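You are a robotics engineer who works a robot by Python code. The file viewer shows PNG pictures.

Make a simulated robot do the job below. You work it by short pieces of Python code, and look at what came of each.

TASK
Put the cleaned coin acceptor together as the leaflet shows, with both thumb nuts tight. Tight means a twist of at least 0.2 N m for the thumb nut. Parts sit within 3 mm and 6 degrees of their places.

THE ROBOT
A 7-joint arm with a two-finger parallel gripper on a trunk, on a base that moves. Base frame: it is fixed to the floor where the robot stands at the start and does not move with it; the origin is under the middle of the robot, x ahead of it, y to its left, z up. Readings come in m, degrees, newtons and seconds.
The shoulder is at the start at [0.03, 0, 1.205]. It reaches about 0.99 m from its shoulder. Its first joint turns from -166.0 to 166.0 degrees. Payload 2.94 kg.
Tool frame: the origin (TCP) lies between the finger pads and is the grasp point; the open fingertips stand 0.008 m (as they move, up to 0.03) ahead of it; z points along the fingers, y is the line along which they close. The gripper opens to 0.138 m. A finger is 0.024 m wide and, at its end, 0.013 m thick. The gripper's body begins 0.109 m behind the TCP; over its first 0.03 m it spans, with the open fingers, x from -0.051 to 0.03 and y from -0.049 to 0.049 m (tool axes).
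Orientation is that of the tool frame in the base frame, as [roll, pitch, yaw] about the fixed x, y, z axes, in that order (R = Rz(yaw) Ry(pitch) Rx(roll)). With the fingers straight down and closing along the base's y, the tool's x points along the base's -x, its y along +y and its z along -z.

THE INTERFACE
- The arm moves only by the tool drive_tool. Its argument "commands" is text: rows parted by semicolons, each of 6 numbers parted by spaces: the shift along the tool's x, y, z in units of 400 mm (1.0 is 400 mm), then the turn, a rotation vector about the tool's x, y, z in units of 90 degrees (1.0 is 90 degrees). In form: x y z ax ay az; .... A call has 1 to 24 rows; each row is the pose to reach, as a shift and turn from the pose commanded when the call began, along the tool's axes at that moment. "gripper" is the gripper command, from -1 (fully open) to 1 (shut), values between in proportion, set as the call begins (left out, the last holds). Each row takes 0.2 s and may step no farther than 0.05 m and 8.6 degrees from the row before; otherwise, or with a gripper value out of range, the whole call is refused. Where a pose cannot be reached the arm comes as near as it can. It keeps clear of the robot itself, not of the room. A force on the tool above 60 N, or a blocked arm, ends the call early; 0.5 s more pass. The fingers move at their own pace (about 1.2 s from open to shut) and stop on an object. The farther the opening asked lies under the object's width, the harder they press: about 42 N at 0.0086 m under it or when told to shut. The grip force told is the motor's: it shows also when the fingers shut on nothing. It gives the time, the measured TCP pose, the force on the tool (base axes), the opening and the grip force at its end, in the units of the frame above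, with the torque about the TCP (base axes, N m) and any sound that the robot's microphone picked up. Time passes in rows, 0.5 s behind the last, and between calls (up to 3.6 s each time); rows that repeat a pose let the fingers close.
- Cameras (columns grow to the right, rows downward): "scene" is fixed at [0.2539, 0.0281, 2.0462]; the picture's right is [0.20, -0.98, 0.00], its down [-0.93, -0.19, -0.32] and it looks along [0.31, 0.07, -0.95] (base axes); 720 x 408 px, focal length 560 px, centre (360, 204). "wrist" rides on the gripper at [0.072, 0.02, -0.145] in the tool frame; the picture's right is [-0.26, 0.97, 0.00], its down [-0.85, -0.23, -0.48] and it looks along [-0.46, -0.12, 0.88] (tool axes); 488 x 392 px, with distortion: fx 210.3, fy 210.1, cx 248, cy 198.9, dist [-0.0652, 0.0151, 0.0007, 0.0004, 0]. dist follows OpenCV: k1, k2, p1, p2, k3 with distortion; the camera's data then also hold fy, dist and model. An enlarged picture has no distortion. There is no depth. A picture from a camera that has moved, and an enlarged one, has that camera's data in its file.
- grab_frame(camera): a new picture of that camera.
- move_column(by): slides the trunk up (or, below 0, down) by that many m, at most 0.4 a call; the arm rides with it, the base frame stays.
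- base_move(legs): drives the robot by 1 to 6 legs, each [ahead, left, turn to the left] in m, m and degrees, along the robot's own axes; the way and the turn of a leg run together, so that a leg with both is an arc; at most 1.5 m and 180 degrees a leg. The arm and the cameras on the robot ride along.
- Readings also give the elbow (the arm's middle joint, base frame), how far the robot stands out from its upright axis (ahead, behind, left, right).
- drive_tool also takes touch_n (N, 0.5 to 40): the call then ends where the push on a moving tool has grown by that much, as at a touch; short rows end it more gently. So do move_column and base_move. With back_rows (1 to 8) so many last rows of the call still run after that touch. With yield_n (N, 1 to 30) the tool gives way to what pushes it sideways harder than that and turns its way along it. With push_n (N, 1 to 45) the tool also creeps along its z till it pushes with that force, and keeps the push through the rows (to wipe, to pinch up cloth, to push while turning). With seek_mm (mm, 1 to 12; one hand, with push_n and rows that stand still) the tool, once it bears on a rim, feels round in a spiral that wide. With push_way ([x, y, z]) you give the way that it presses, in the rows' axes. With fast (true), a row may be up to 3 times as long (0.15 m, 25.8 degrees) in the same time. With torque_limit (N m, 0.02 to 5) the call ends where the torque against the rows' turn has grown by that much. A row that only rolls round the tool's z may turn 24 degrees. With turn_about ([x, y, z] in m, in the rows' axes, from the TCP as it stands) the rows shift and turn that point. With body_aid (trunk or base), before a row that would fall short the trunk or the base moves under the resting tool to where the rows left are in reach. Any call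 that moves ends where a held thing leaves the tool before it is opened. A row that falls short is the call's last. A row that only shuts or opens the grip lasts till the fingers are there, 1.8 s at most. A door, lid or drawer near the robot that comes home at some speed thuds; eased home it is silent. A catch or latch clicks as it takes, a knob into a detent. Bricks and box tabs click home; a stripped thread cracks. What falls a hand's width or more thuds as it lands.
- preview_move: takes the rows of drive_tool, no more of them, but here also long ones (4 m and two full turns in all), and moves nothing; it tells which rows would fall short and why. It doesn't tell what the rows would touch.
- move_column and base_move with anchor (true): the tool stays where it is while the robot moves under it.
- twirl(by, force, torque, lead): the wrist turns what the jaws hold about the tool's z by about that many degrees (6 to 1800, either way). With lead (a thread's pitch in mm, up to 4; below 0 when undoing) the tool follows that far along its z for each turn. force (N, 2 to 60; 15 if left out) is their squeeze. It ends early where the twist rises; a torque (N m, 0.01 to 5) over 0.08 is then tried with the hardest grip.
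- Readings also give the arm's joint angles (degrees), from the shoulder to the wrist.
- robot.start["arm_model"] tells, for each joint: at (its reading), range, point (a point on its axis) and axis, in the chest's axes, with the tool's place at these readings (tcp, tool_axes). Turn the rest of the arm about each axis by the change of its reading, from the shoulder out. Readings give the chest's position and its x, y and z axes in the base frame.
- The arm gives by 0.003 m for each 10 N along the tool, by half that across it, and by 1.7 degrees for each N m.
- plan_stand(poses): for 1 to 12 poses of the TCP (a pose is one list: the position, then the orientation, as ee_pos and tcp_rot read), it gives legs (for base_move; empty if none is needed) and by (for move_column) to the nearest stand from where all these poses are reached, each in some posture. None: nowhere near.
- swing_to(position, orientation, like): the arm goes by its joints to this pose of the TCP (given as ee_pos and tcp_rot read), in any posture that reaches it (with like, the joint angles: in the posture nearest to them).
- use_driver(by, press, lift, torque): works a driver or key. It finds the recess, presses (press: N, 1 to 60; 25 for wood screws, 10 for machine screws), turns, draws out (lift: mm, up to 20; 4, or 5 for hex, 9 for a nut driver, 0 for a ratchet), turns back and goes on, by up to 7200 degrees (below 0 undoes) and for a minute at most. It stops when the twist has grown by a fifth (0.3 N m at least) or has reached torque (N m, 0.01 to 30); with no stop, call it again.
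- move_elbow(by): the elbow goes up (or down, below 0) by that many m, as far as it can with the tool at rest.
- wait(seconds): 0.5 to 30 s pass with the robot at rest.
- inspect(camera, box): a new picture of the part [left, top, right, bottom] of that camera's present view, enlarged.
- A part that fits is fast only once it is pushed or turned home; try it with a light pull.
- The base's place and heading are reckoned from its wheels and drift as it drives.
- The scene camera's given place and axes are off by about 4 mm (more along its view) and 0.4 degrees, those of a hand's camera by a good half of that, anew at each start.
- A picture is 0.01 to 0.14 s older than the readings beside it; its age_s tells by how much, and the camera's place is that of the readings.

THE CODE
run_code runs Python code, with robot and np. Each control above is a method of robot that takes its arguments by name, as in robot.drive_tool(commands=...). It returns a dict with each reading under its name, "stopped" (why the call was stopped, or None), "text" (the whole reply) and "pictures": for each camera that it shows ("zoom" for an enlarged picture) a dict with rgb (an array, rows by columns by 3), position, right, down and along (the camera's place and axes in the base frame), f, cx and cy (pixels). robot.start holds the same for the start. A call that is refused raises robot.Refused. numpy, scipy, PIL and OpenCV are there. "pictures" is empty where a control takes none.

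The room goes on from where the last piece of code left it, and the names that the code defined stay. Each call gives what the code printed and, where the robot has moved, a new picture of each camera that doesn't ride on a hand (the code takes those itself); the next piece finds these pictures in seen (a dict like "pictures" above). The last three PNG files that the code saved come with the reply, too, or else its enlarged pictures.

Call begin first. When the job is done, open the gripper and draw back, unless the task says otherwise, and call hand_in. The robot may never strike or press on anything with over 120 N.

Request:
begin()

```text
The code runs in /workdir/runs/start0.
time: 0.0
ee_pos: [0.4323, -0.004, 1.1384]
tcp_rot: [-179.9, 0.0, -180.0]
wrist_force: [-0.1, -0.1, 0.0]
torque: [-0.01, 0.0, 0.01]
gripper_width: 0.138
grip_force: 0.1
joint angles: [15.4, 8.1, 16.2, 112.4, -2.6, 59.9, 2.0]
elbow: [0.1146, -0.0125, 1.5559]
trunk travel left (down, up): [-0.425, 0.029]
robot x, y, heading: [-0.0023, 0.0, 0.1]
stands out: [0.483, 0.283, 0.283, 0.283]
chest position: [-0.0003, -0.0001, 1.2043]
chest axes: [[1.0, 0.0, 0.0], [0.0, 1.0, 0.0], [0.0, 0.0, 1.0]]
at 0 s; pictures: scene
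```

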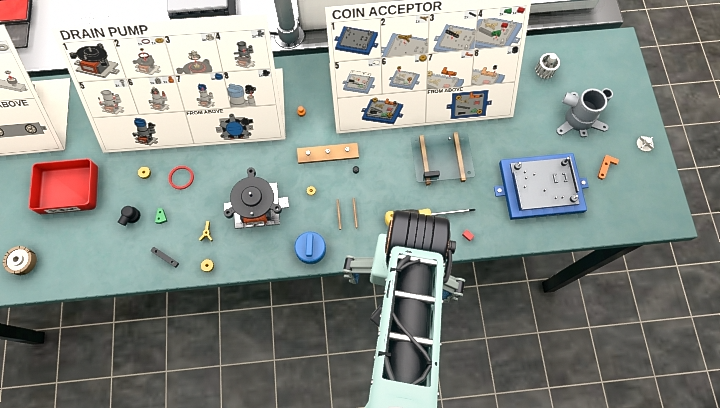

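```python
from PIL import Image
print({k:v for k,v in robot.start.items() if k not in('pictures',)})
def save(p,name):
    Image.fromarray(np.asarray(p['rgb']).astype(np.uint8)).save(name)
r=robot.inspect(camera='scene',box=[320,0,540,135]); save(r['pictures']['zoom'],'leaf.png')
print({k:v for k,v in r['pictures']['zoom'].items() if k!='rgb'}, r['pictures']['zoom']['rgb'].shape)
r=robot.inspect(camera='scene',box=[400,110,680,260]); save(r['pictures']['zoom'],'a.png')
r=robot.grab_frame(camera='wrist'); save(r['pictures']['wrist'],'w.png')
```

```text
{'stopped': None, 'text': 'time: 0.0\nee_pos: [0.4323, -0.004, 1.1384]\ntcp_rot: [-179.9, 0.0, -180.0]\nwrist_force: [-0.1, -0.1, 0.0]\ntorque: [-0.01, 0.0, 0.01]\ngripper_width: 0.138\ngrip_force: 0.1\njoint angles: [15.4, 8.1, 16.2, 112.4, -2.6, 59.9, 2.0]\nelbow: [0.1146, -0.0125, 1.5559]\ntrunk travel left (down, up): [-0.425, 0.029]\nrobot x, y, heading: [-0.0023, 0.0, 0.1]\nstands out: [0.483, 0.283, 0.283, 0.283]\nchest position: [-0.0003, -0.0001, 1.2043]\nchest axes: [[1.0, 0.0, 0.0], [0.0, 1.0, 0.0], [0.0, 0.0, 1.0]]', 'time': 0.0, 'ee_pos': [0.4323, -0.004, 1.1384], 'tcp_rot': [-179.9, 0.0, -180.0], 'wrist_force': [-0.1, -0.1, 0.0], 'torque': [-0.01, 0.0, 0.01], 'gripper_width': 0.138, 'grip_force': 0.1, 'joint angles': [15.4, 8.1, 16.2, 112.4, -2.6, 59.9, 2.0], 'elbow': [0.1146, -0.0125, 1.5559], 'trunk travel left (down, up)': [-0.425, 0.029], 'robot x, y, heading': [-0.0023, 0.0, 0.1], 'stands out': [0.483, 0.283, 0.283, 0.283], 'chest position': [-0.0003, -0.0001, 1.2043], 'chest axes': [[1.0, 0.0, 0.0], [0.0, 1.0, 0.0], [0.0, 0.0, 1.0]], 'arm_model': {'at': [15.41, 8.09, 16.21, 112.38, -2.61, 59.87, 1.96], 'range': [[-164.0, 164.0], [-84.0, 118.0], [-147.0, 147.0], [2.0, 147.0], [-164.0, 164.0], [-115.0, 115.0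], [-172.0, 172.0]], 'point': [[0.03, 0.0, -0.14], [0.03, 0.0, 0.0], [0.0447, -0.004, 0.1069], [0.1128, -0.0129, 0.3518], [0.2268, -0.0106, 0.3251], [0.4325, -0.0035, 0.2056], [0.4325, -0.0036, 0.1356]], 'axis': [[0.0, 0.0, -1.0], [0.2658, 0.964, 0.0], [0.1357, -0.0374, 0.99], [-0.0113, 0.9992, 0.0393], [0.8644, 0.0295, -0.502], [-0.0342, 0.9994, -0.0001], [0.0, -0.0001, -1.0]], 'slides': [False, False, False, False, False, False, False], 'tcp': [0.4325, -0.0036, -0.0664], 'tool_axes': [[-1.0, 0.0, 0.0], [0.0, 1.0, -0.0001], [0.0, -0.0001, -1.0]]}}
{'position': array([0.2539, 0.0281, 2.0462]), 'right': array([ 0.2031, -0.9792,  0.    ]), 'down': array([-0.9275, -0.1924, -0.3207]), 'along': array([ 0.314 ,  0.0651, -0.9472]), 'f': 1693.9, 'cx': 148.4, 'cy': 616.5, 'age_s': 0.084} (408, 720, 3)
at 0 s; pictures: leaf.png, a.png, w.png
```

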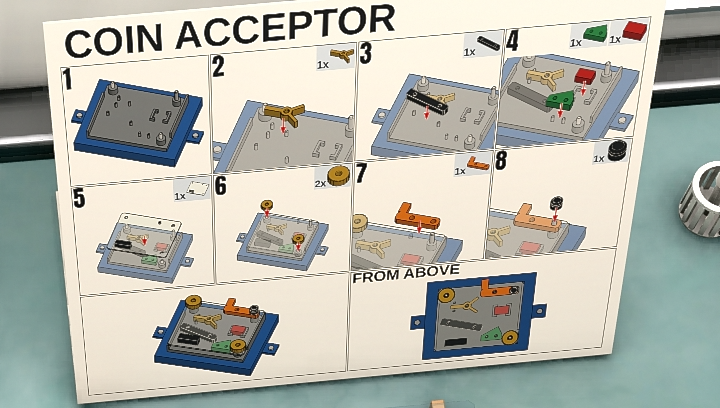

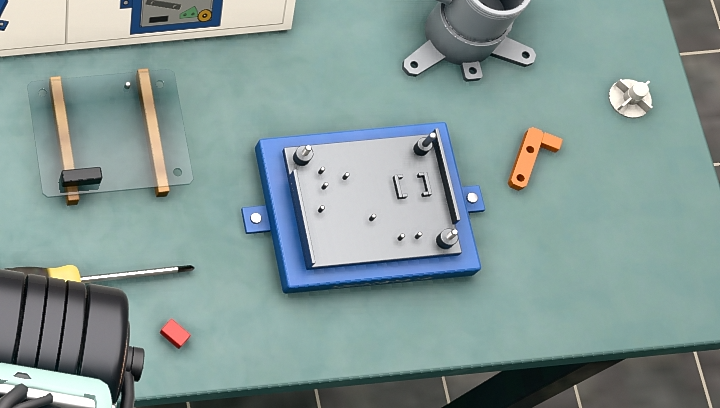

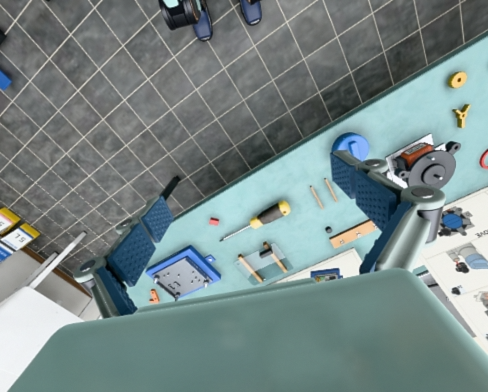

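```python
r=robot.inspect(camera='scene',box=[325,10,435,70]); save(r['pictures']['zoom'],'l1.png')
r=robot.inspect(camera='scene',box=[425,5,535,65]); save(r['pictures']['zoom'],'l2.png')
r=robot.inspect(camera='scene',box=[330,55,435,125]); save(r['pictures']['zoom'],'l3.png')
```

```text
at 0 s; pictures: l1.png, l2.png, l3.png
```

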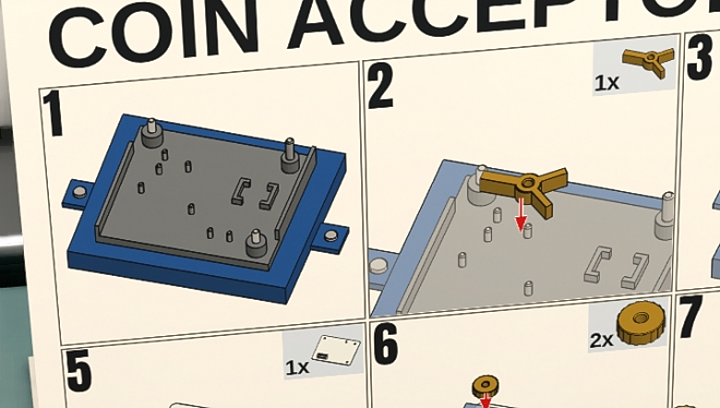

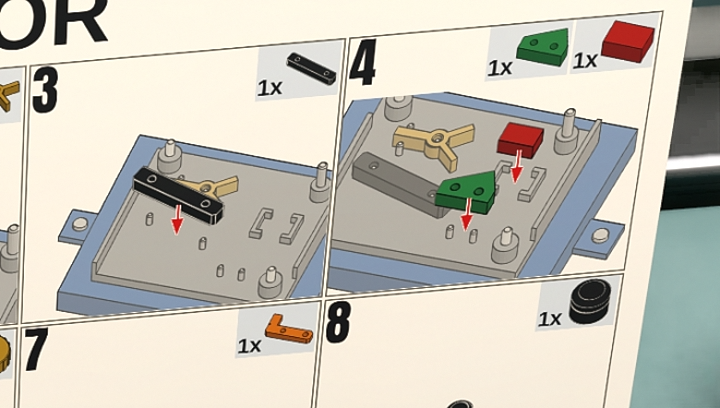

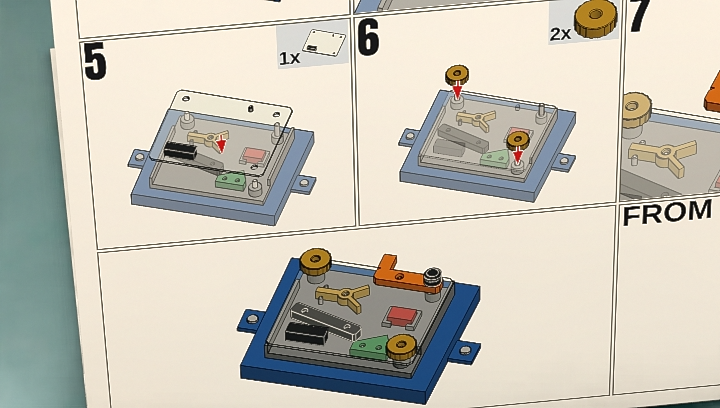

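```python
r=robot.inspect(camera='scene',box=[425,45,530,105]); save(r['pictures']['zoom'],'l4.png')
r=robot.inspect(camera='scene',box=[425,80,520,130]); save(r['pictures']['zoom'],'l5.png')
r=robot.inspect(camera='scene',box=[100,140,400,290]); save(r['pictures']['zoom'],'l6.png')
```

```text
at 0 s; pictures: l4.png, l5.png, l6.png
```

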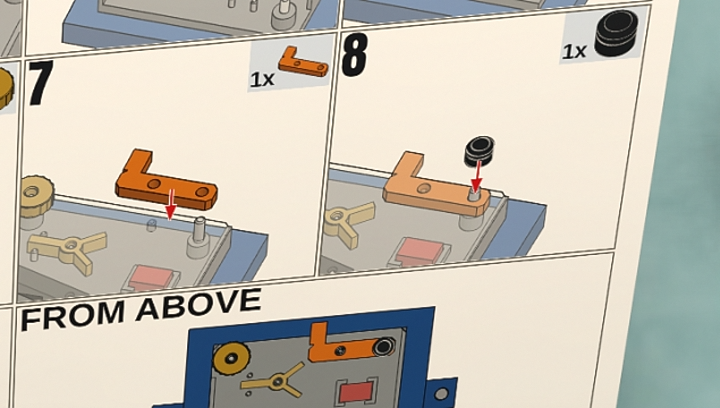

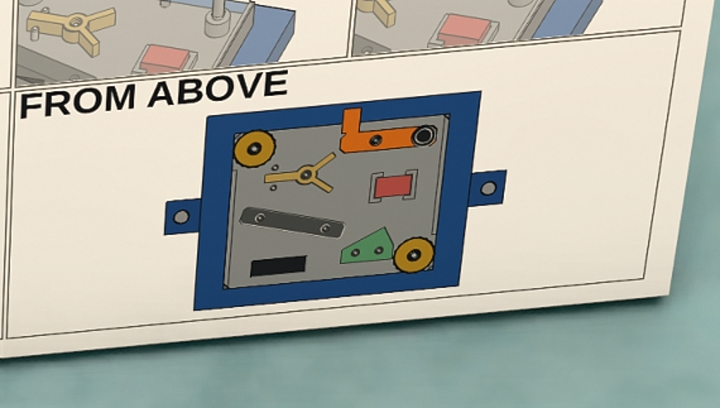

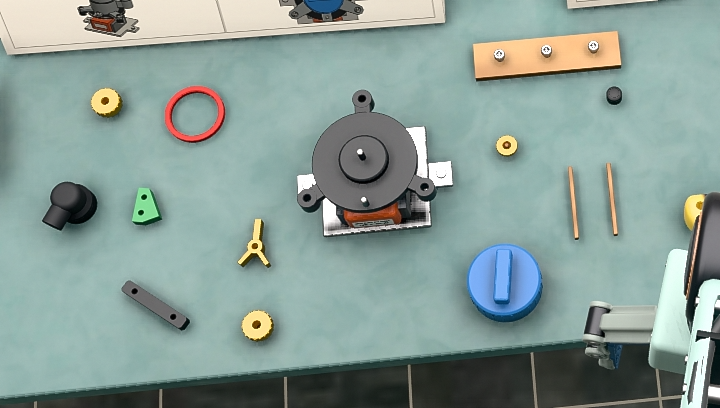

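```python
import time, cv2
from scipy.spatial.transform import Rotation as Rot
from scipy.optimize import least_squares
np.set_printoptions(precision=4,suppress=True,linewidth=150)
def ray(p,u,v):
    if 'dist' in p and p.get('dist') is not None:
        K=np.array([[p['f'],0,p['cx']],[0,p.get('fy',p['f']),p['cy']],[0,0,1.]])
        x,y=cv2.undistortPoints(np.array([[[u,v]]],float),K,np.array(p['dist'],float))[0,0]
    else:
        x=(u-p['cx'])/p['f']; y=(v-p['cy'])/p['f']
    d=x*np.array(p['right'])+y*np.array(p['down'])+np.array(p['along'])
    return np.array(p['position'],float),d/np.linalg.norm(d)
def onz(p,u,v,z):
    o,d=ray(p,u,v); return o+d*(z-o[2])/d[2]
def tri(rays):
    A=np.zeros((3,3));b=np.zeros(3)
    for o,d in rays:
        M=np.eye(3)-np.outer(d,d);A+=M;b+=M@o
    x=np.linalg.solve(A,b)
    return x,[float(np.linalg.norm(np.cross(x-o,d))) for o,d in rays]
S=robot.grab_frame(camera='scene')['pictures']['scene']
r=robot.grab_frame(camera='wrist');W=r['pictures']['wrist']
print({k:v for k,v in W.items() if k!='rgb'})
print({k:v for k,v in r.items() if k not in('pictures',)})
for n,a,b in [('red',(468,235),(214,221)),('nut',(207,265),(457,79)),('cap',(355.5,169.5),(328,230)),('nut small',(311,190),(0,0))][:3]:
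    print(n,tri([ray(S,*a),ray(W,*b)]))
```

```text
{'position': array([0.3606, 0.0168, 1.2833]), 'right': array([0.263 , 0.9648, 0.0009]), 'down': array([ 0.8488, -0.2318,  0.4752]), 'along': array([ 0.4588, -0.1242, -0.8799]), 'f': 210.3, 'cx': 248.0, 'cy': 198.9, 'fy': 210.1, 'dist': array([-0.0652,  0.0151,  0.0007,  0.0004,  0.    ]), 'model': 'radial', 'age_s': 0.072}
{'stopped': None, 'text': 'taken', 'taken': ''}
red (array([ 0.6264, -0.1404,  0.85  ]), [0.0026999221684756796, 0.002699922168475489])
nut (array([0.4453, 0.4101, 0.8418]), [0.0018348192831605461, 0.0018348192831604499])
cap (array([0.7352, 0.1355, 0.8408]), [0.00300956253920688, 0.0030095625392068366])
at 0 s; pictures: none, as the robot has not moved
```

```python
P={}
for n,uv in dict(red=(468,235),nutA=(207,265),nutB=(143.5,172.5),nutS=(311,190),cap=(355.5,169.5),cradle=(206.5,231),rail=(165,257),wedge=(160.5,216),lever=(608,167),handle=(431,175),cover=(443,158),base=(543,185),edgeL=(0,303),edgeR=(697,238),edgeM=(340,272),leafL=(337,132),leafR=(514,116),pump=(252,197),housing=(590,105)).items():
    P[n]=onz(S,*uv,0.842); print(n,P[n])
d=P['edgeR']-P['edgeL']; print(np.degrees(np.arctan2(d[1],d[0])))
```

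```text
red [ 0.6306 -0.1394  0.842 ]
nutA [0.4472 0.41   0.842 ]
nutB [0.6267 0.6167 0.842 ]
nutS [0.6634 0.2275 0.842 ]
cap [0.7336 0.1382 0.842 ]
cradle [0.5212 0.4334 0.842 ]
rail [0.4456 0.5055 0.842 ]
wedge [0.5339 0.545  0.842 ]
lever [ 0.8587 -0.4341  0.842 ]
handle [ 0.7556 -0.0353  0.842 ]
cover [ 0.8034 -0.0557  0.842 ]
base [ 0.7834 -0.291   0.842 ]
edgeL [0.2776 0.8199 0.842 ]
edgeR [ 0.7271 -0.6388  0.842 ]
edgeM [0.4911 0.1218 0.842 ]
leafL [0.8185 0.2009 0.842 ]
leafR [ 0.946  -0.2052  0.842 ]
pump [0.6196 0.3552 0.842 ]
housing [ 1.0127 -0.3812  0.842 ]
-72.87155848116758
at 0 s; pictures: none, as the robot has not moved
```

```python
r=robot.inspect(camera='wrist',box=[0,0,488,392]); Z=r['pictures']['zoom']; save(Z,'w.png'); print({k:v for k,v in Z.items() if k!='rgb'},Z['rgb'].shape)
r=robot.inspect(camera='wrist',box=[130,0,330,100]); save(r['pictures']['zoom'],'w2.png')
for uv in [(10,80),(30,235),(80,235),(180,20),(250,20),(200,35)]: print(uv,onz(W,*uv,0))
```

```text
{'position': array([0.3606, 0.0168, 1.2833]), 'right': array([0.263 , 0.9648, 0.0009]), 'down': array([ 0.8488, -0.2318,  0.4752]), 'along': array([ 0.4588, -0.1242, -0.8799]), 'f': 195.6, 'cx': 248.2, 'cy': 199.2, 'age_s': 0.072} (392, 488, 3)
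(10, 80) [-0.0557 -1.2528  0.    ]
(30, 235) [ 0.8826 -1.968   0.    ]
(80, 235) [ 0.9916 -1.5448  0.    ]
(180, 20) [-0.0236 -0.2238  0.    ]
(250, 20) [0.0703 0.107  0.    ]
(200, 35) [ 0.0624 -0.1508  0.    ]
at 0 s; pictures: w.png, w2.png
```

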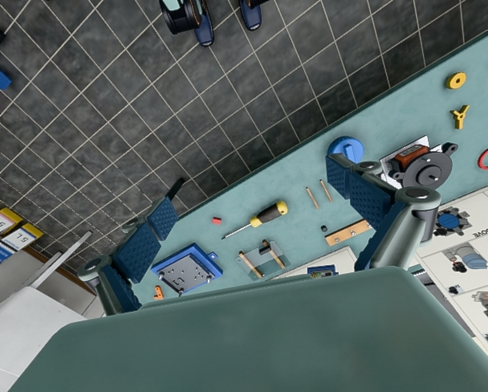

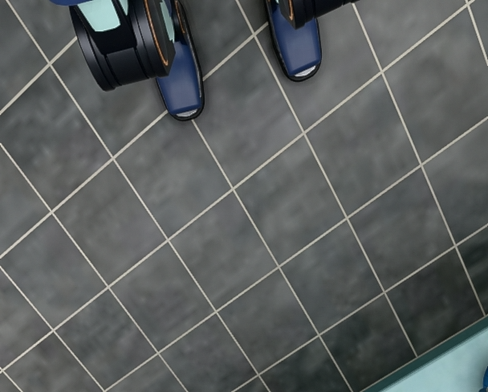

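```python
st={'r':robot.start}
def upd(r):
    if 'ee_pos' in r: st['r']=r
    return r
def pos(): return np.array(st['r']['ee_pos'],float)
def rot(): return Rot.from_euler('xyz',st['r']['tcp_rot'],degrees=True).as_matrix()
def brief(r=None):
    r=r or st['r']
    print('t',r['time'],'pos',r['ee_pos'],'rot',r['tcp_rot'],'F',r['wrist_force'],'T',r['torque'],'w',r['gripper_width'],'gf',r['grip_force'],'stop',r['stopped'])
    known=('time','ee_pos','tcp_rot','wrist_force','torque','gripper_width','grip_force','joint angles','elbow','trunk travel','robot x','stands out','chest')
    for l in r['text'].split('\n'):
        if not l.startswith(known): print('   >>',l)
def Rdown(yaw):
    # fingers down; yaw = heading the camera looks toward (0 = start orientation)
    return Rot.from_euler('xyz',[180,0,180+yaw],degrees=True).as_matrix()
def rows_to(p,R,step=0.04,astep=8.0,n=None):
    p0,R0=pos(),rot()
    d=R0.T@(np.array(p,float)-p0); rv=Rot.from_matrix(R0.T@R).as_rotvec(degrees=True)
    if n is None: n=int(max(1,np.ceil(np.linalg.norm(d)/step),np.ceil(np.linalg.norm(rv)/astep)))
    return [np.r_[d*(i+1)/n/0.4,rv*(i+1)/n/90] for i in range(n)]
def fmt(rows): return '; '.join(' '.join('%.6f'%x for x in r) for r in rows)
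def move(p=None,R=None,step=0.04,astep=8.0,hold=1,**kw):
    p=pos() if p is None else np.array(p,float); R=rot() if R is None else R
    for _ in range(12):
        rows=rows_to(p,R,step,astep)
        last=len(rows)+hold<=24
        rows=rows+[rows[-1]]*hold if last else rows[:min(len(rows)-1,24)]
        r=upd(robot.drive_tool(commands=fmt(rows),**kw))
        if last or r['stopped']: break
    if r['stopped']: print('STOPPED:',r['stopped'])
    return r
def zoom(cam,box,name=None):
    p=robot.inspect(camera=cam,box=[int(b) for b in box])['pictures']['zoom']
    if name: save(p,name)
    return p
def wrist(name=None):
    p=robot.grab_frame(camera='wrist')['pictures']['wrist']
    if name: save(p,name)
    return p
r=upd(robot.base_move(legs=[[0,0,17.0],[0.15,-0.40,0]])); print(r['text'])
W=wrist('w.png')
```

```text
time: 5.0
ee_pos: [0.6774, -0.2195, 1.1386]
tcp_rot: [-180.0, 0.1, -162.6]
wrist_force: [0.2, 0.7, -0.7]
torque: [-0.04, -0.03, -0.01]
gripper_width: 0.138
grip_force: 0.0
joint angles: [15.4, 8.1, 16.2, 112.4, -2.6, 59.9, 1.9]
elbow: [0.3772, -0.3216, 1.558]
trunk travel left (down, up): [-0.425, 0.029]
robot x, y, heading: [0.266, -0.3463, 17.4]
stands out: [0.483, 0.283, 0.283, 0.283]
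chest position: [0.2643, -0.3463, 1.2045]
chest axes: [[0.9546, 0.298, 0.0], [-0.298, 0.9546, -0.0003], [-0.0001, 0.0002, 1.0]]
at 5 s; pictures: scene, w.png
```

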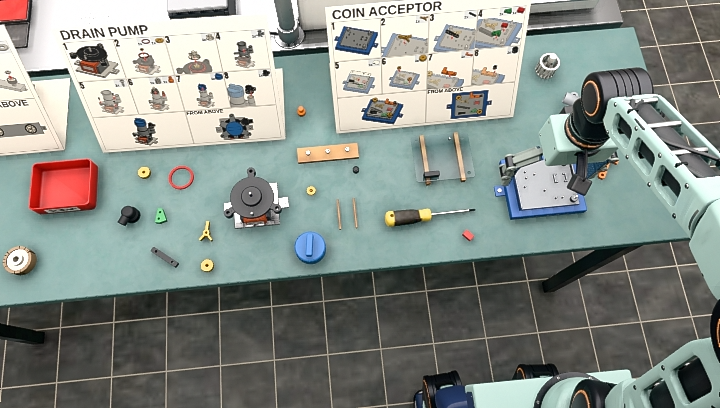

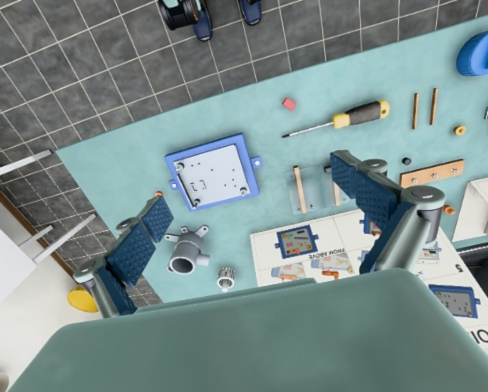

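```python
def proj(p,X):
    X=np.atleast_2d(np.array(X,float))-np.array(p['position'])
    x=X@np.array(p['right']);y=X@np.array(p['down']);z=X@np.array(p['along'])
    x,y=x/z,y/z
    if p.get('dist') is not None:
        k1,k2,p1,p2,k3=p['dist'];r2=x*x+y*y;k=1+k1*r2+k2*r2*r2+k3*r2**3
        x,y=x*k+2*p1*x*y+p2*(r2+2*x*x),y*k+p1*(r2+2*y*y)+2*p2*x*y
    return np.c_[p['cx']+p['f']*x,p['cy']+p.get('fy',p['f'])*y].squeeze()
def look(X,half=60,name=None,W=None):
    W=W or wrist()
    u,v=proj(W,X); hw=half*488/392
    u=np.clip(u,hw,488-hw); v=np.clip(v,half,392-half)
    p=zoom('wrist',[round(u-hw),round(v-half),round(u+hw),round(v+half)],name)
    p=dict(p); p['tp']=pos(); p['tR']=rot()
    return p
r=move([0.765,-0.29,0.96],Rdown(17)); brief()
W=wrist('w.png')
z=look([0.775,-0.285,0.865],70,'z.png')
```

```text
t 6.8 pos [0.7668, -0.2913, 0.9614] rot [179.7, 0.0, -163.0] F [-0.1, 0.0, 0.7] T [0.01, -0.03, 0.02] w 0.138 gf 0.1 stop None
   >> joints allow a turn about the tool's z of: [230.0, -210.0]
at 7 s; pictures: scene, w.png, z.png
```

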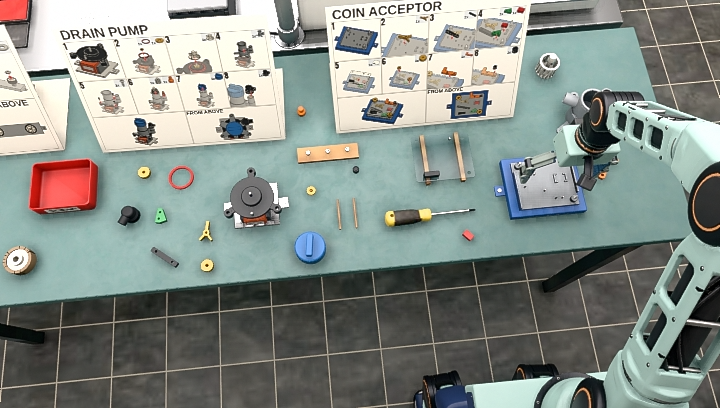

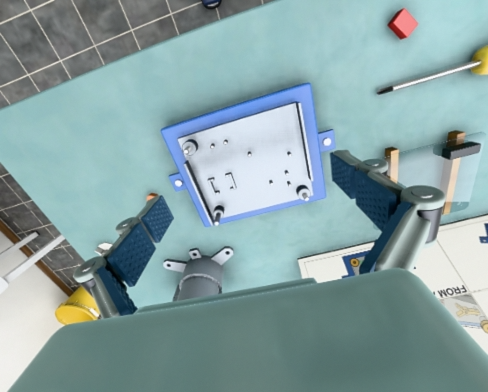

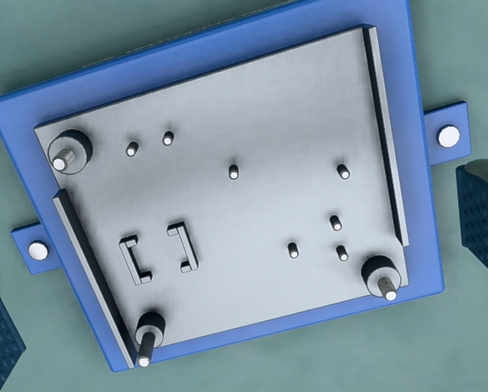

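```python
r=move([0.765,-0.29,0.925],Rdown(17)); brief()
r=upd(robot.wait(seconds=1)); brief()
W=wrist('w.png')
z1=look(onz(z,325,235,0.865),33,'z1.png',W)
z2=look(onz(z,150,240,0.865),45,'z2.png',W)
```

```text
t 7.6 pos [0.7673, -0.2887, 0.9233] rot [-179.5, 0.0, -163.1] F [-1.0, -0.1, -0.3] T [-0.02, 0.03, -0.03] w 0.138 gf 0.0 stop None
   >> joints allow a turn about the tool's z of: [230.0, -210.0]
t 8.6 pos [0.7673, -0.2887, 0.9235] rot [-179.5, 0.0, -163.1] F [-0.1, 0.2, 0.2] T [-0.01, 0.02, -0.01] w 0.138 gf 0.0 stop None
   >> mean force: [-0.05, -0.13, 0.01]
at 9 s; pictures: scene, w.png, z1.png, z2.png
```

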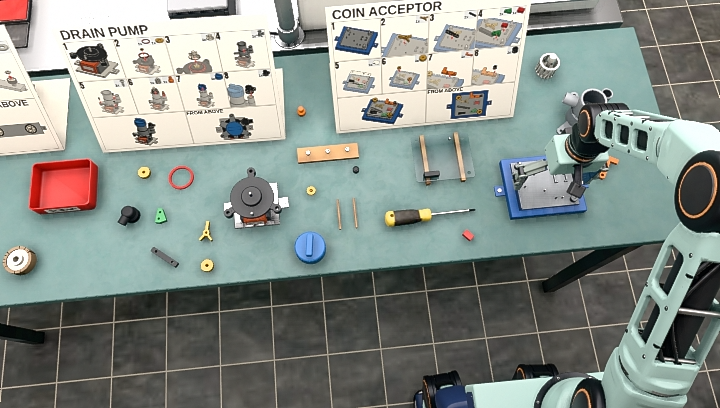

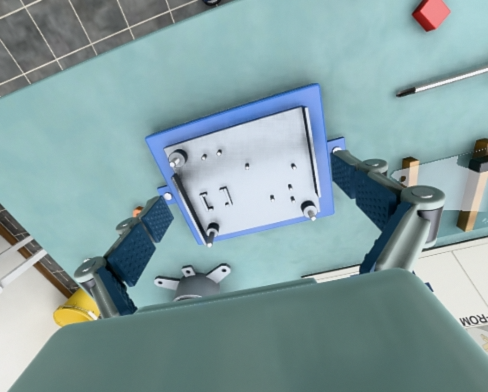

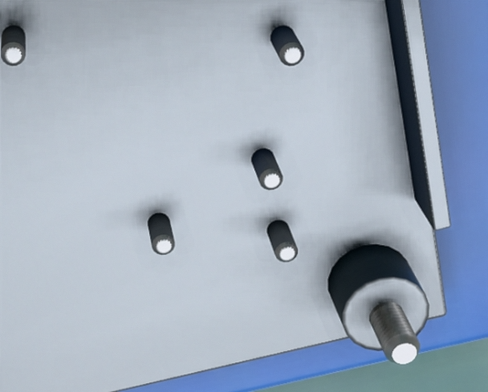

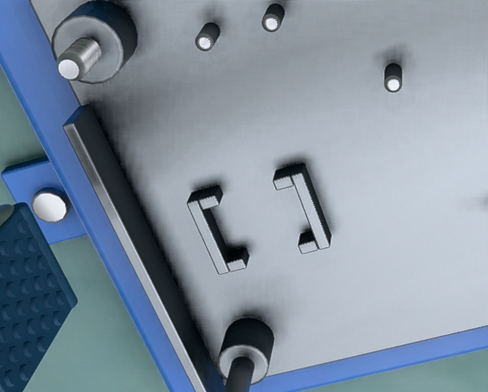

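```python
def mosaic(box,W=None,F=1200.,cam='wrist'):
    W=W or robot.grab_frame(camera=cam)['pictures'][cam]
    H0,W0=W['rgb'].shape[:2]
    l,t,rr,b=[int(round(x)) for x in box]; l=max(l,0);t=max(t,0);rr=min(rr,W0);b=min(b,H0)
    tw,th=int(np.ceil(W0/6))+2,int(np.ceil(H0/6))+2
    nx=max(1,int(np.ceil((rr-l-tw)/(tw-12)))+1); ny=max(1,int(np.ceil((b-t-th)/(th-12)))+1)
    xs=np.linspace(l,rr-tw,nx) if nx>1 else [np.clip((l+rr-tw)/2,0,W0-tw)]; ys=np.linspace(t,b-th,ny) if ny>1 else [np.clip((t+b-th)/2,0,H0-th)]
    T=[zoom(cam,[round(x),round(y),round(x)+tw,round(y)+th]) for y in ys for x in xs]
    x0=min((0-p['cx'])/p['f'] for p in T); x1=max((W0-p['cx'])/p['f'] for p in T)
    y0=min((0-p['cy'])/p['f'] for p in T); y1=max((H0-p['cy'])/p['f'] for p in T)
    w,h=int((x1-x0)*F),int((y1-y0)*F); cx,cy=-x0*F,-y0*F
    acc=np.zeros((h,w,3),np.float32); ws=np.zeros((h,w),np.float32)
    wy=np.minimum(np.arange(H0)+.5,H0-np.arange(H0)-.5); wx=np.minimum(np.arange(W0)+.5,W0-np.arange(W0)-.5)
    wt=(np.minimum.outer(wy,wx)**2).astype(np.float32)
    for p in T:
        s=F/p['f']; M=np.array([[s,0,cx-s*p['cx']],[0,s,cy-s*p['cy']]])
        ww=cv2.warpAffine(wt,M,(w,h)); acc+=cv2.warpAffine(np.asarray(p['rgb'],np.float32),M,(w,h),borderMode=cv2.BORDER_REPLICATE)*ww[...,None]; ws+=ww
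    out={k:np.array(T[0][k],float) for k in('position','right','down','along')}
    out.update(rgb=(acc/np.maximum(ws,1e-6)[...,None]).clip(0,255).astype(np.uint8),f=F,cx=cx,cy=cy,tp=pos(),tR=rot(),width=st['r']['gripper_width'])
    return out
def cap(X,rad,name=None,cam='wrist',F=1200.):
    W=robot.grab_frame(camera=cam)['pictures'][cam]
    a=np.linspace(0,2*np.pi,16); X=np.array(X,float)
    uv=proj(W,X+np.c_[rad*np.cos(a),rad*np.sin(a),0*a])
    m=mosaic([*uv.min(0),*uv.max(0)],W,F,cam)
    if name: save(m,name)
    return m
t0=time.time()
C=np.array([0.775,-0.288,0.868])
V=[cap(C,0.085,'z.png')]
print(time.time()-t0,V[0]['rgb'].shape)
m=V[0]; print(m['tR'].T@(m['position']-m['tp']), m['tR'].T@np.c_[m['right'],m['down'],m['along']])
```

```text
9.759644031524658 (901, 980, 3)
[ 0.0735  0.0196 -0.1458] [[-0.2622 -0.8491 -0.4584]
 [ 0.965  -0.2321 -0.1219]
 [-0.0028 -0.4743  0.8803]]
at 9 s; pictures: z.png
```

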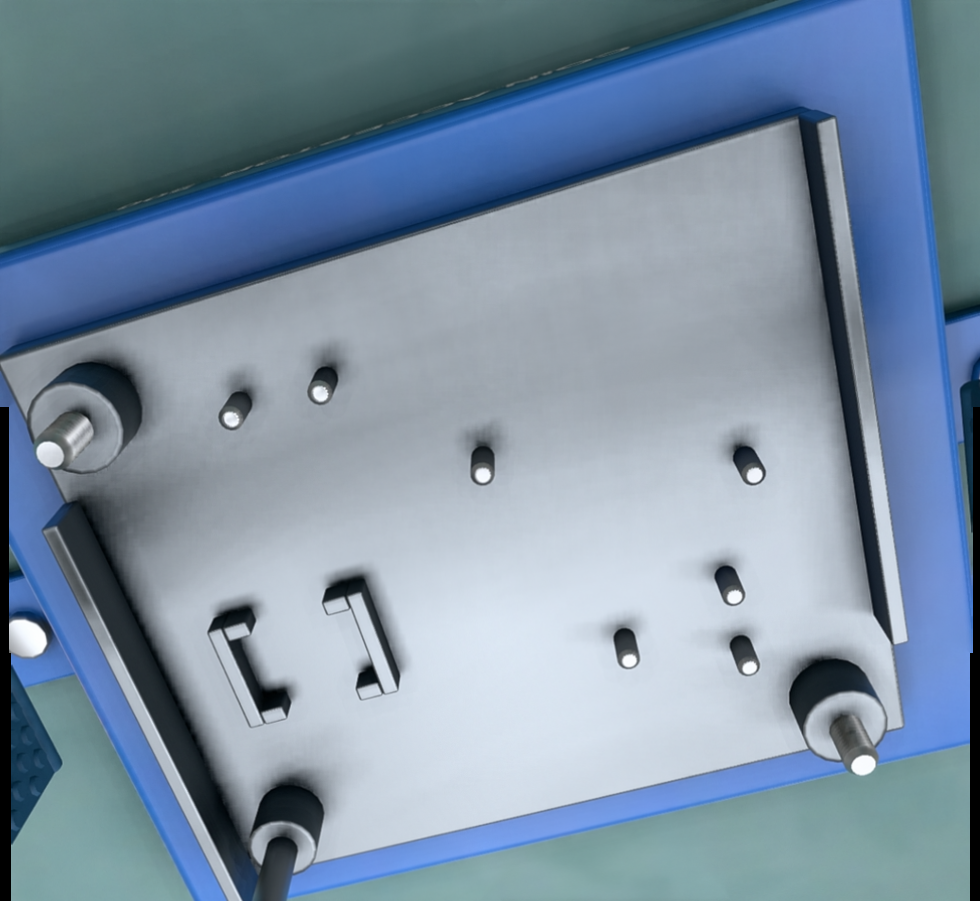

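```python
def tilt(R,ax,ay): return R@Rot.from_rotvec([ax,ay,0],degrees=True).as_matrix()
C=np.array([0.775,-0.288,0.868])
poses=[([0.775,-0.288,0.94],Rdown(17)),([0.775,-0.288,0.935],Rdown(62)),([0.775,-0.288,0.935],Rdown(107)),([0.765,-0.288,0.96],Rdown(150)),([0.79,-0.288,0.95],tilt(Rdown(17),0,15)),([0.775,-0.288,0.935],Rdown(-28)),([0.775,-0.288,0.935],Rdown(-73))]
V[0]['txt']=st['r']['text']
for p,R in poses:
    move(p,R,hold=3); brief()
    m=cap(C+[0,0,0.005],0.09); m['txt']=st['r']['text']; V.append(m)
    print('   cam in tool',m['tR'].T@(m['position']-m['tp']))
def sheet(ims,name,h=450,cols=3):
    ims=[cv2.resize(i,(int(i.shape[1]*h/i.shape[0]),h),interpolation=cv2.INTER_AREA) for i in ims]
    rows=[np.hstack(ims[i:i+cols]) for i in range(0,len(ims),cols)]
    w=max(r.shape[1] for r in rows)
    Image.fromarray(np.vstack([np.pad(r,((0,0),(0,w-r.shape[1]),(0,0))) for r in rows])).save(name)
sheet([v['rgb'] for v in V[1:]],'sheet.png',400,4)
```

```text
t 9.4 pos [0.7734, -0.2885, 0.9403] rot [179.9, -0.1, -163.2] F [-0.2, -0.2, -0.6] T [0.01, -0.02, 0.02] w 0.138 gf 0.0 stop None
   >> mean force: [-0.03, 0.02, 0.14]
   >> joints allow a turn about the tool's z of: [230.0, -210.0]
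   cam in tool [ 0.0714  0.0193 -0.1443]
t 11.3 pos [0.7711, -0.2883, 0.9346] rot [180.0, 0.0, -117.5] F [-0.1, 0.5, 0.0] T [-0.01, -0.02, 0.0] w 0.138 gf 0.1 stop None
   >> mean force: [-0.21, -0.39, -0.29]
   >> joints allow a turn about the tool's z of: [280.0, -160.0]
   cam in tool [ 0.0712  0.0185 -0.1453]
t 13.2 pos [0.7768, -0.2881, 0.935] rot [-179.9, -0.1, -73.4] F [-0.4, 0.1, -0.7] T [-0.01, 0.04, 0.01] w 0.138 gf 0.1 stop None
   >> mean force: [-0.28, -0.29, 0.15]
   >> joints allow a turn about the tool's z of: [320.0, -120.0]
   cam in tool [ 0.0716  0.019  -0.1459]
t 15.1 pos [0.7656, -0.2896, 0.9604] rot [-179.7, 0.1, -30.0] F [0.0, 0.4, -0.4] T [-0.02, -0.02, -0.03] w 0.138 gf 0.0 stop None
   >> mean force: [0.0, 0.24, 0.35]
   >> joints allow a turn about the tool's z of: [360.0, -80.0]
   cam in tool [ 0.0697  0.0189 -0.1459]
t 19.2 pos [0.7907, -0.2873, 0.9494] rot [-179.9, -15.5, -163.0] F [-0.1, 0.0, -0.4] T [0.01, -0.01, -0.04] w 0.138 gf 0.0 stop None
   >> mean force: [-0.02, -0.02, 0.14]
   >> joints allow a turn about the tool's z of: [220.0, -200.0]
   cam in tool [ 0.0732  0.0205 -0.1457]
t 21.1 pos [0.7738, -0.2872, 0.9354] rot [179.7, 0.1, 152.0] F [-0.2, 0.5, -0.5] T [-0.02, -0.01, 0.01] w 0.138 gf 0.0 stop None
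   >> mean force: [0.04, -0.23, -0.23]
   >> joints allow a turn about the tool's z of: [190.0, -250.0]
   cam in tool [ 0.072   0.0202 -0.1455]
t 23.0 pos [0.7754, -0.2888, 0.9351] rot [179.8, 0.4, 107.1] F [0.6, 0.6, -0.1] T [0.0, -0.02, 0.01] w 0.138 gf 0.0 stop None
   >> mean force: [0.04, -0.42, -0.05]
   >> joints allow a turn about the tool's z of: [140.0, -300.0]
   cam in tool [ 0.0725  0.0202 -0.1457]
at 23 s; pictures: scene, sheet.png
```

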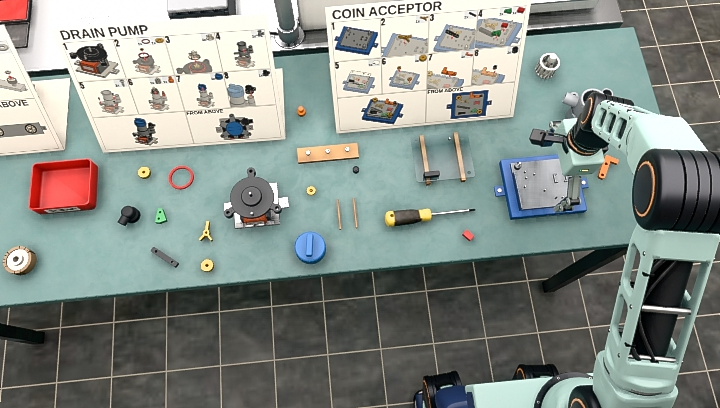

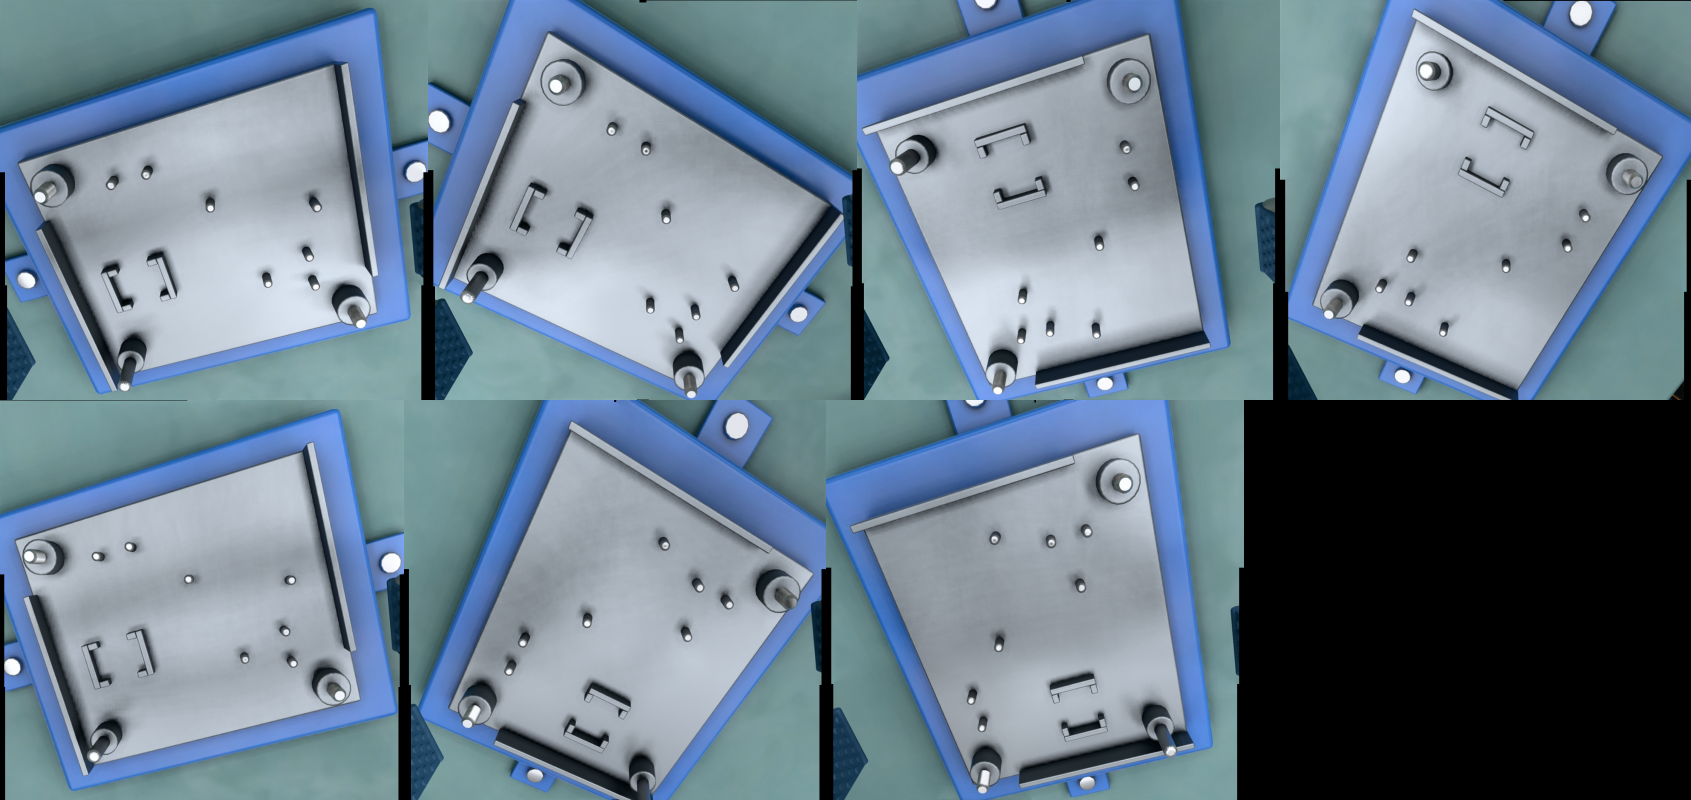

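```python
names=['w1','w2','r1','r2','s1','s2','pv','A','B','L']
a=[(111,185),(146,175),(210,206),(317,206),(309,256),(315,285),(268,283),(40,196),(361,323),(124,386)]
b=[(1126,147),(1134,185),(1099,246),(1096,334),(1050,333),(1021,340),(1022,300),(1134,83),(997,390),(896,166)]
s1=V[1]['rgb'].shape[0]/400; s3=V[3]['rgb'].shape[0]/400
X0={}
for n,p,q in zip(names,a,b):
    X0[n],e=tri([ray(V[1],p[0]*s1,p[1]*s1),ray(V[3],(q[0]-857)*s3,q[1]*s3)]); print(n,X0[n],e[0])
def blob(m,uv,win=22,rad=7):
    g=m['rgb'].astype(np.float32).mean(2); u,v=int(round(uv[0])),int(round(uv[1]))
    R=win+2*rad+4
    if u-R<0 or v-R<0 or u+R>=g.shape[1] or v+R>=g.shape[0]:
        g=np.pad(g,R,mode='edge') ; off=R
        if not(rad+2<u<g.shape[1]-2*R-rad-2 and rad+2<v<g.shape[0]-2*R-rad-2): return None
    else: off=0
    G=g[v+off-R:v+off+R+1,u+off-R:u+off+R+1]
    k=np.mgrid[-2*rad:2*rad+1,-2*rad:2*rad+1]; rr=np.hypot(*k)
    ki=(rr<=rad-1).astype(np.float32); ko=((rr>rad+1)&(rr<=rad+4)).astype(np.float32)
    sc=cv2.filter2D(G,-1,ki/ki.sum()-ko/ko.sum())
    yy,xx=np.mgrid[-R:R+1,-R:R+1]; sc[np.hypot(xx,yy)>win]=-1e3
    j,i=np.unravel_index(sc.argmax(),sc.shape); c=np.array([xx[j,i],yy[j,i]],float)
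    # radial edge search + ellipse/circle fit
    from scipy.ndimage import map_coordinates,gaussian_filter
    Gs=gaussian_filter(G,0.7)
    for it in range(3):
        ang=np.linspace(0,2*np.pi,40,endpoint=False); rs=np.arange(rad*0.55,rad*1.45,0.2)
        pr=map_coordinates(Gs,[R+c[1]+np.outer(np.sin(ang),rs),R+c[0]+np.outer(np.cos(ang),rs)],order=1)
        d=-np.gradient(pr,axis=1); re=rs[d.argmax(1)]; w=np.clip(d.max(1),0,None)**0.5
        A_=np.c_[np.ones(40),np.cos(ang),np.sin(ang),np.cos(2*ang),np.sin(2*ang)]
        s=least_squares(lambda x:(A_@x-re)*w/(w.mean()+1e-6),[rad,0,0,0,0],loss='soft_l1',f_scale=0.3)
        c+=s.x[1:3]
    return np.array([u,v])+c,float(sc.max()),float(s.x[0]),float(np.sqrt(np.mean(s.fun**2)))
RAD={n:0.0012 for n in names}; RAD.update(A=0.0018,B=0.0018,L=0.0017)
def detect(m,X,win=22,names=names):
    out={}
    for n in names:
        dist=(X[n]-m['position'])@m['along']
        b=blob(m,proj(m,X[n]),win,int(round(RAD[n]*m['f']/dist)))
        if b is not None: out[n]=b
    return out
def crops(m,D,s=3,h=24):
    t=[]
    im=np.pad(m['rgb'],((h+2,h+2),(h+2,h+2),(0,0)))
    for n in names:
        if n in D:
            uv=D[n][0]; u,v=int(uv[0]),int(uv[1])
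            c=cv2.resize(im[v+2:v+2+2*h,u+2:u+2+2*h],None,fx=s,fy=s,interpolation=cv2.INTER_CUBIC)
            cv2.circle(c,(int((uv[0]-u+h+.5)*s),int((uv[1]-v+h+.5)*s)),2,(255,0,0),-1)
            cv2.putText(c,'%s %d %.1f'%(n,D[n][1],D[n][3]),(2,12),0,0.45,(255,0,0),1)
        else: c=np.zeros((2*h*s,2*h*s,3),np.uint8)
        t.append(c)
    return np.hstack(t)
D=[detect(m,X0) for m in V]
Image.fromarray(np.vstack([crops(m,d) for m,d in zip(V,D)])).save('sheet.png')
```

```text
w1 [ 0.752  -0.3299  0.8802] 0.0011847252649814814
w2 [ 0.7474 -0.3154  0.881 ] 0.0012798791811796748
r1 [ 0.7597 -0.289   0.8809] 0.001714396760673782
r2 [ 0.7585 -0.2447  0.8807] 0.0016332749768802432
s1 [ 0.7803 -0.2455  0.882 ] 0.001748118628029565
s2 [ 0.794  -0.2412  0.8819] 0.001707937894732854
pv [ 0.7934 -0.2624  0.8821] 0.0015228250717263304
A [ 0.753  -0.3538  0.8962] 0.0013972704691956933
B [ 0.8044 -0.2228  0.897 ] 0.0015557065999176696
L [ 0.8355 -0.3254  0.9042] 0.001535996857623659
at 23 s; pictures: sheet.png
```

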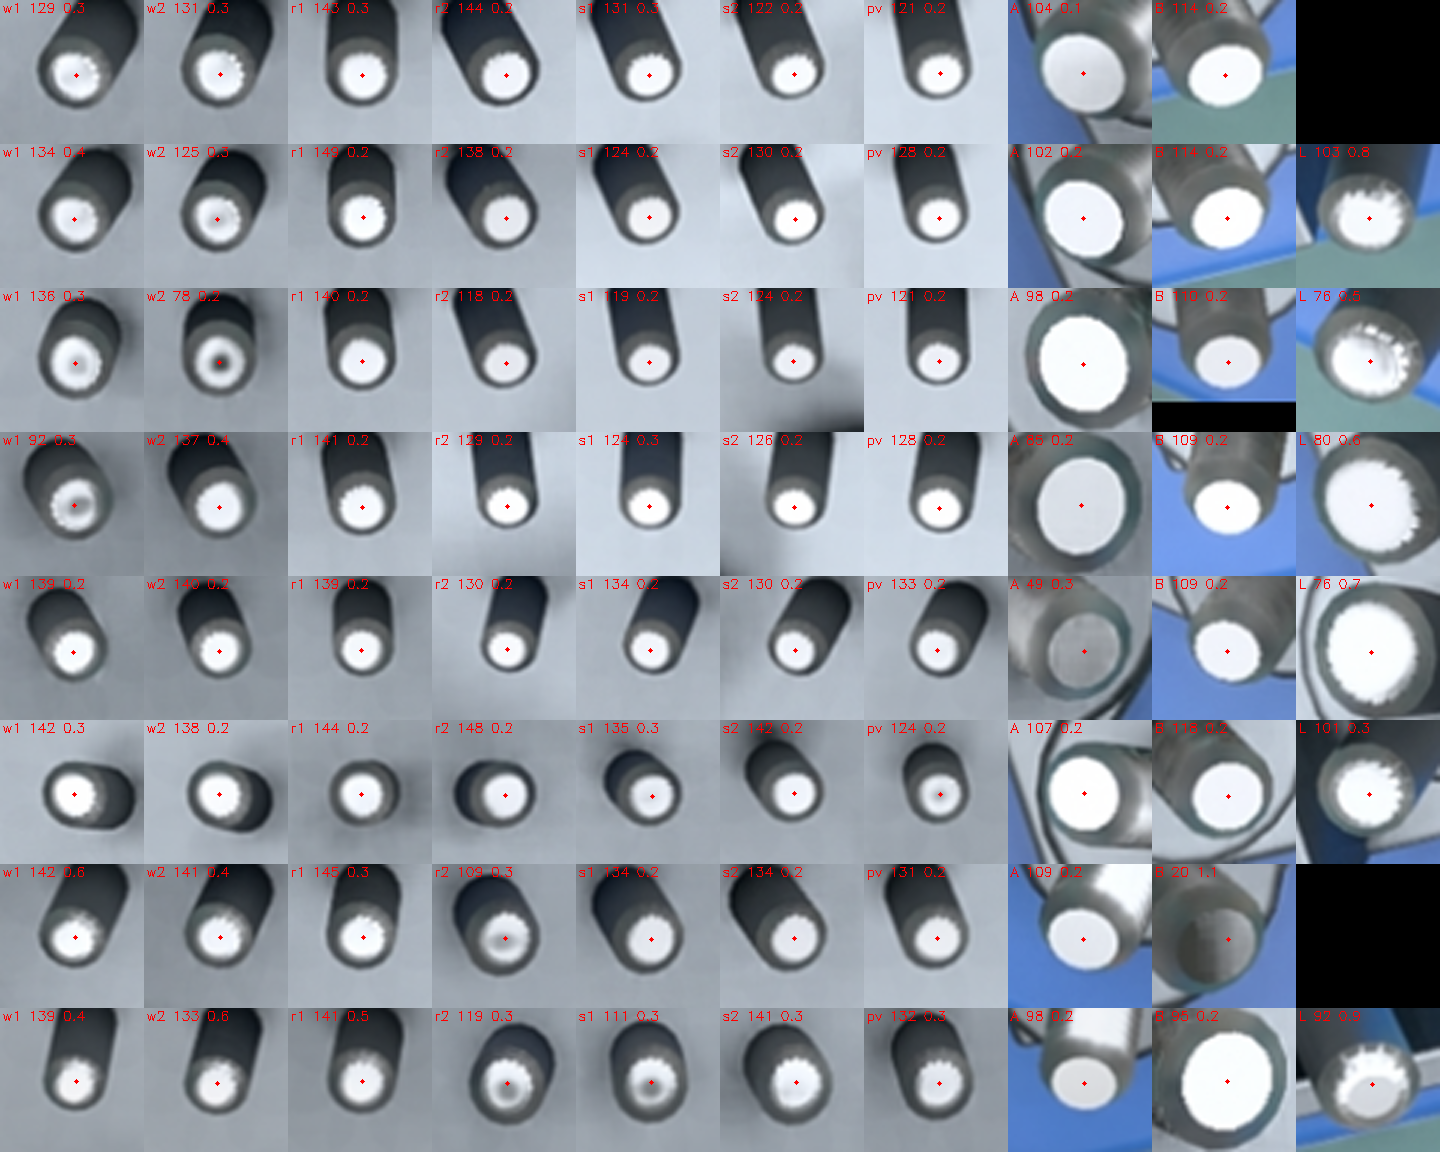

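```python
def camR(m):
    R=np.c_[m['right'],m['down'],m['along']]; u,s,vt=np.linalg.svd(R); return u@vt
obs=[(i,names.index(n),d[n][0]) for i,d in enumerate(D) for n in d if d[n][1]>40]
def pj(m,Rc,pc,X):
    x=(X-pc)@Rc; return np.stack([m['cx']+m['f']*x[...,0]/x[...,2],m['cy']+m['f']*x[...,1]/x[...,2]],-1)
def res(x,free=False,sp=0.0005,sr=0.002):
    he=x[:6]; X=x[6:36].reshape(10,3); out=[]; cams=[]
    for i,m in enumerate(V):
        R=camR(m); p=m['position']+R@he[:3]; R=R@Rot.from_rotvec(he[3:]).as_matrix()
        if free:
            e=x[36+6*i:42+6*i]; p=p+e[:3]; R=Rot.from_rotvec(e[3:]).as_matrix()@R
        cams.append((R,p))
    for i,j,uv in obs: out+=list((pj(V[i],*cams[i],X[j])-uv)/0.3)
    out+=list(he[:3]/0.003)+list(he[3:]/0.006)
    if free: out+=list((x[36:].reshape(-1,6)/np.array([sp]*3+[sr]*3)).ravel())
    return np.array(out)
x0=np.r_[np.zeros(6),np.array([X0[n] for n in names]).ravel()]
s=least_squares(res,x0,x_scale=0.001)
print('he mm',s.x[:3]*1000,'deg',np.degrees(s.x[3:6]),'rms px',0.3*np.sqrt(np.mean(s.fun[:2*len(obs)]**2)))
print(s.x[6:].reshape(10,3))
s2=least_squares(lambda x:res(x,True),np.r_[s.x,np.zeros(6*len(V))],x_scale=0.001)
print('he mm',s2.x[:3]*1000,'deg',np.degrees(s2.x[3:6]),'rms px',0.3*np.sqrt(np.mean(s2.fun[:2*len(obs)]**2)))
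print(s2.x[6:36].reshape(10,3)); E=s2.x[36:].reshape(-1,6); print(np.c_[E[:,:3]*1000,np.degrees(E[:,3:])])
for m in V:
    print(m['tR'].T@(m['position']-m['tp']), Rot.from_matrix(m['tR'].T@camR(m)).as_rotvec(degrees=True))
```

```text
he mm [ -3.6046   4.6623 -12.1855] deg [ 0.1598  1.4966 -0.9059] rms px 2.0872292942909563
[[ 0.7516 -0.3306  0.889 ]
 [ 0.7465 -0.3159  0.8891]
 [ 0.759  -0.2888  0.8893]
 [ 0.7565 -0.2431  0.8892]
 [ 0.7793 -0.2431  0.8892]
 [ 0.7934 -0.2381  0.8892]
 [ 0.7931 -0.2603  0.8893]
 [ 0.7536 -0.3553  0.905 ]
 [ 0.8032 -0.2194  0.9048]
 [ 0.8371 -0.3239  0.9127]]
he mm [ 1.0221  1.935  -1.2835] deg [0.0517 0.1476 0.0436] rms px 0.13619642294539977
[[ 0.7516 -0.3284  0.8868]
 [ 0.747  -0.3142  0.8869]
 [ 0.7595 -0.2884  0.8871]
 [ 0.7581 -0.2446  0.887 ]
 [ 0.7799 -0.2451  0.8871]
 [ 0.7936 -0.2407  0.887 ]
 [ 0.7929 -0.2618  0.887 ]
 [ 0.7528 -0.3521  0.9022]
 [ 0.8033 -0.223   0.9023]
 [ 0.8338 -0.3238  0.9093]]
[[ 0.4386  0.1229 -0.2174 -0.0387 -0.0418  0.0019]
 [ 0.1126 -0.06    0.7652  0.038  -0.0471  0.0147]
 [-0.059  -0.1299  0.337  -0.0292  0.0102 -0.0534]
 [-0.2596 -0.4251 -0.1537  0.0296 -0.073  -0.0784]
 [ 0.487   0.1676 -0.0113 -0.0957 -0.0085  0.0915]
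 [-0.0303  0.6894 -0.3157  0.142  -0.0175 -0.0132]
 [-0.2919  0.1687  0.0717  0.016   0.0426 -0.0572]
 [-0.3975 -0.5337 -0.4759 -0.0024  0.0786  0.0622]]
[ 0.0735  0.0196 -0.1458] [-19.9735 -25.8191 102.8225]
[ 0.0714  0.0193 -0.1443] [-19.9417 -26.1143 102.6398]
[ 0.0712  0.0185 -0.1453] [-19.9364 -25.9374 102.841 ]
[ 0.0716  0.019  -0.1459] [-19.9877 -25.8219 102.5912]
[ 0.0697  0.0189 -0.1459] [-19.9098 -25.8921 102.7222]
[ 0.0732  0.0205 -0.1457] [-19.882  -25.9565 102.8019]
[ 0.072   0.0202 -0.1455] [-19.907  -26.146  102.6724]
[ 0.0725  0.0202 -0.1457] [-19.8784 -25.9818 102.6877]
at 23 s; pictures: none, as the robot has not moved
```

```python
XM={n:s2.x[6:36].reshape(10,3)[i] for i,n in enumerate(names)}
cmd={'p':np.array([0.775,-0.288,0.935]),'R':rot()}
def rel_rows(d,rv,step=0.04,astep=8.0,n=None):
    d=np.array(d,float);rv=np.array(rv,float)
    if n is None: n=int(max(1,np.ceil(np.linalg.norm(d)/step),np.ceil(np.linalg.norm(rv)/astep)))
    return [np.r_[d*(i+1)/n/0.4,rv*(i+1)/n/90] for i in range(n)]
def rel(d=(0,0,0),rv=(0,0,0),step=0.04,astep=8.0,hold=2,n=None,**kw):
    rows=rel_rows(d,rv,step,astep,n); rows+= [rows[-1]]*min(hold,24-len(rows))
    r=upd(robot.drive_tool(commands=fmt(rows),**kw))
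    if r['stopped']:
        print('STOPPED:',r['stopped']); cmd['p'],cmd['R']=pos(),rot()
    else:
        cmd['p']=cmd['p']+cmd['R']@np.array(d,float); cmd['R']=cmd['R']@Rot.from_rotvec(rv,degrees=True).as_matrix()
    return r
V2=[]
def rec():
    m=cap(C+[0,0,0.02],0.075); m['cp']=cmd['p'].copy(); m['cR']=cmd['R'].copy(); m['txt']=st['r']['text']; m['D']=detect(m,XM,25); V2.append(m)
    print(cmd['p'],pos(),st['r']['chest position'],len(m['D']))
rel((0,0,-0.015)); rec()
for k in range(4): rel(rv=(0,0,-45)); rec()
rel(rv=(0,0,90)); rec()
```

```text
[ 0.7749 -0.2879  0.95  ] [ 0.7753 -0.2887  0.9481] [0.2651, -0.3456, 1.2061] 9
[ 0.7749 -0.2879  0.95  ] [ 0.7749 -0.2884  0.95  ] [0.2648, -0.3456, 1.2056] 8
[ 0.7749 -0.2879  0.95  ] [ 0.7744 -0.2863  0.9504] [0.2648, -0.3456, 1.2056] 9
[ 0.7749 -0.2879  0.95  ] [ 0.7745 -0.2878  0.9502] [0.2648, -0.3457, 1.2056] 9
[ 0.7749 -0.2879  0.95  ] [ 0.7741 -0.2877  0.9499] [0.2647, -0.3455, 1.2056] 9
[ 0.7749 -0.2879  0.95  ] [ 0.7747 -0.289   0.949 ] [0.2652, -0.3452, 1.204] 9
at 34 s; pictures: scene, 162_zoom.png, 163_zoom.png, 164_zoom.png
```

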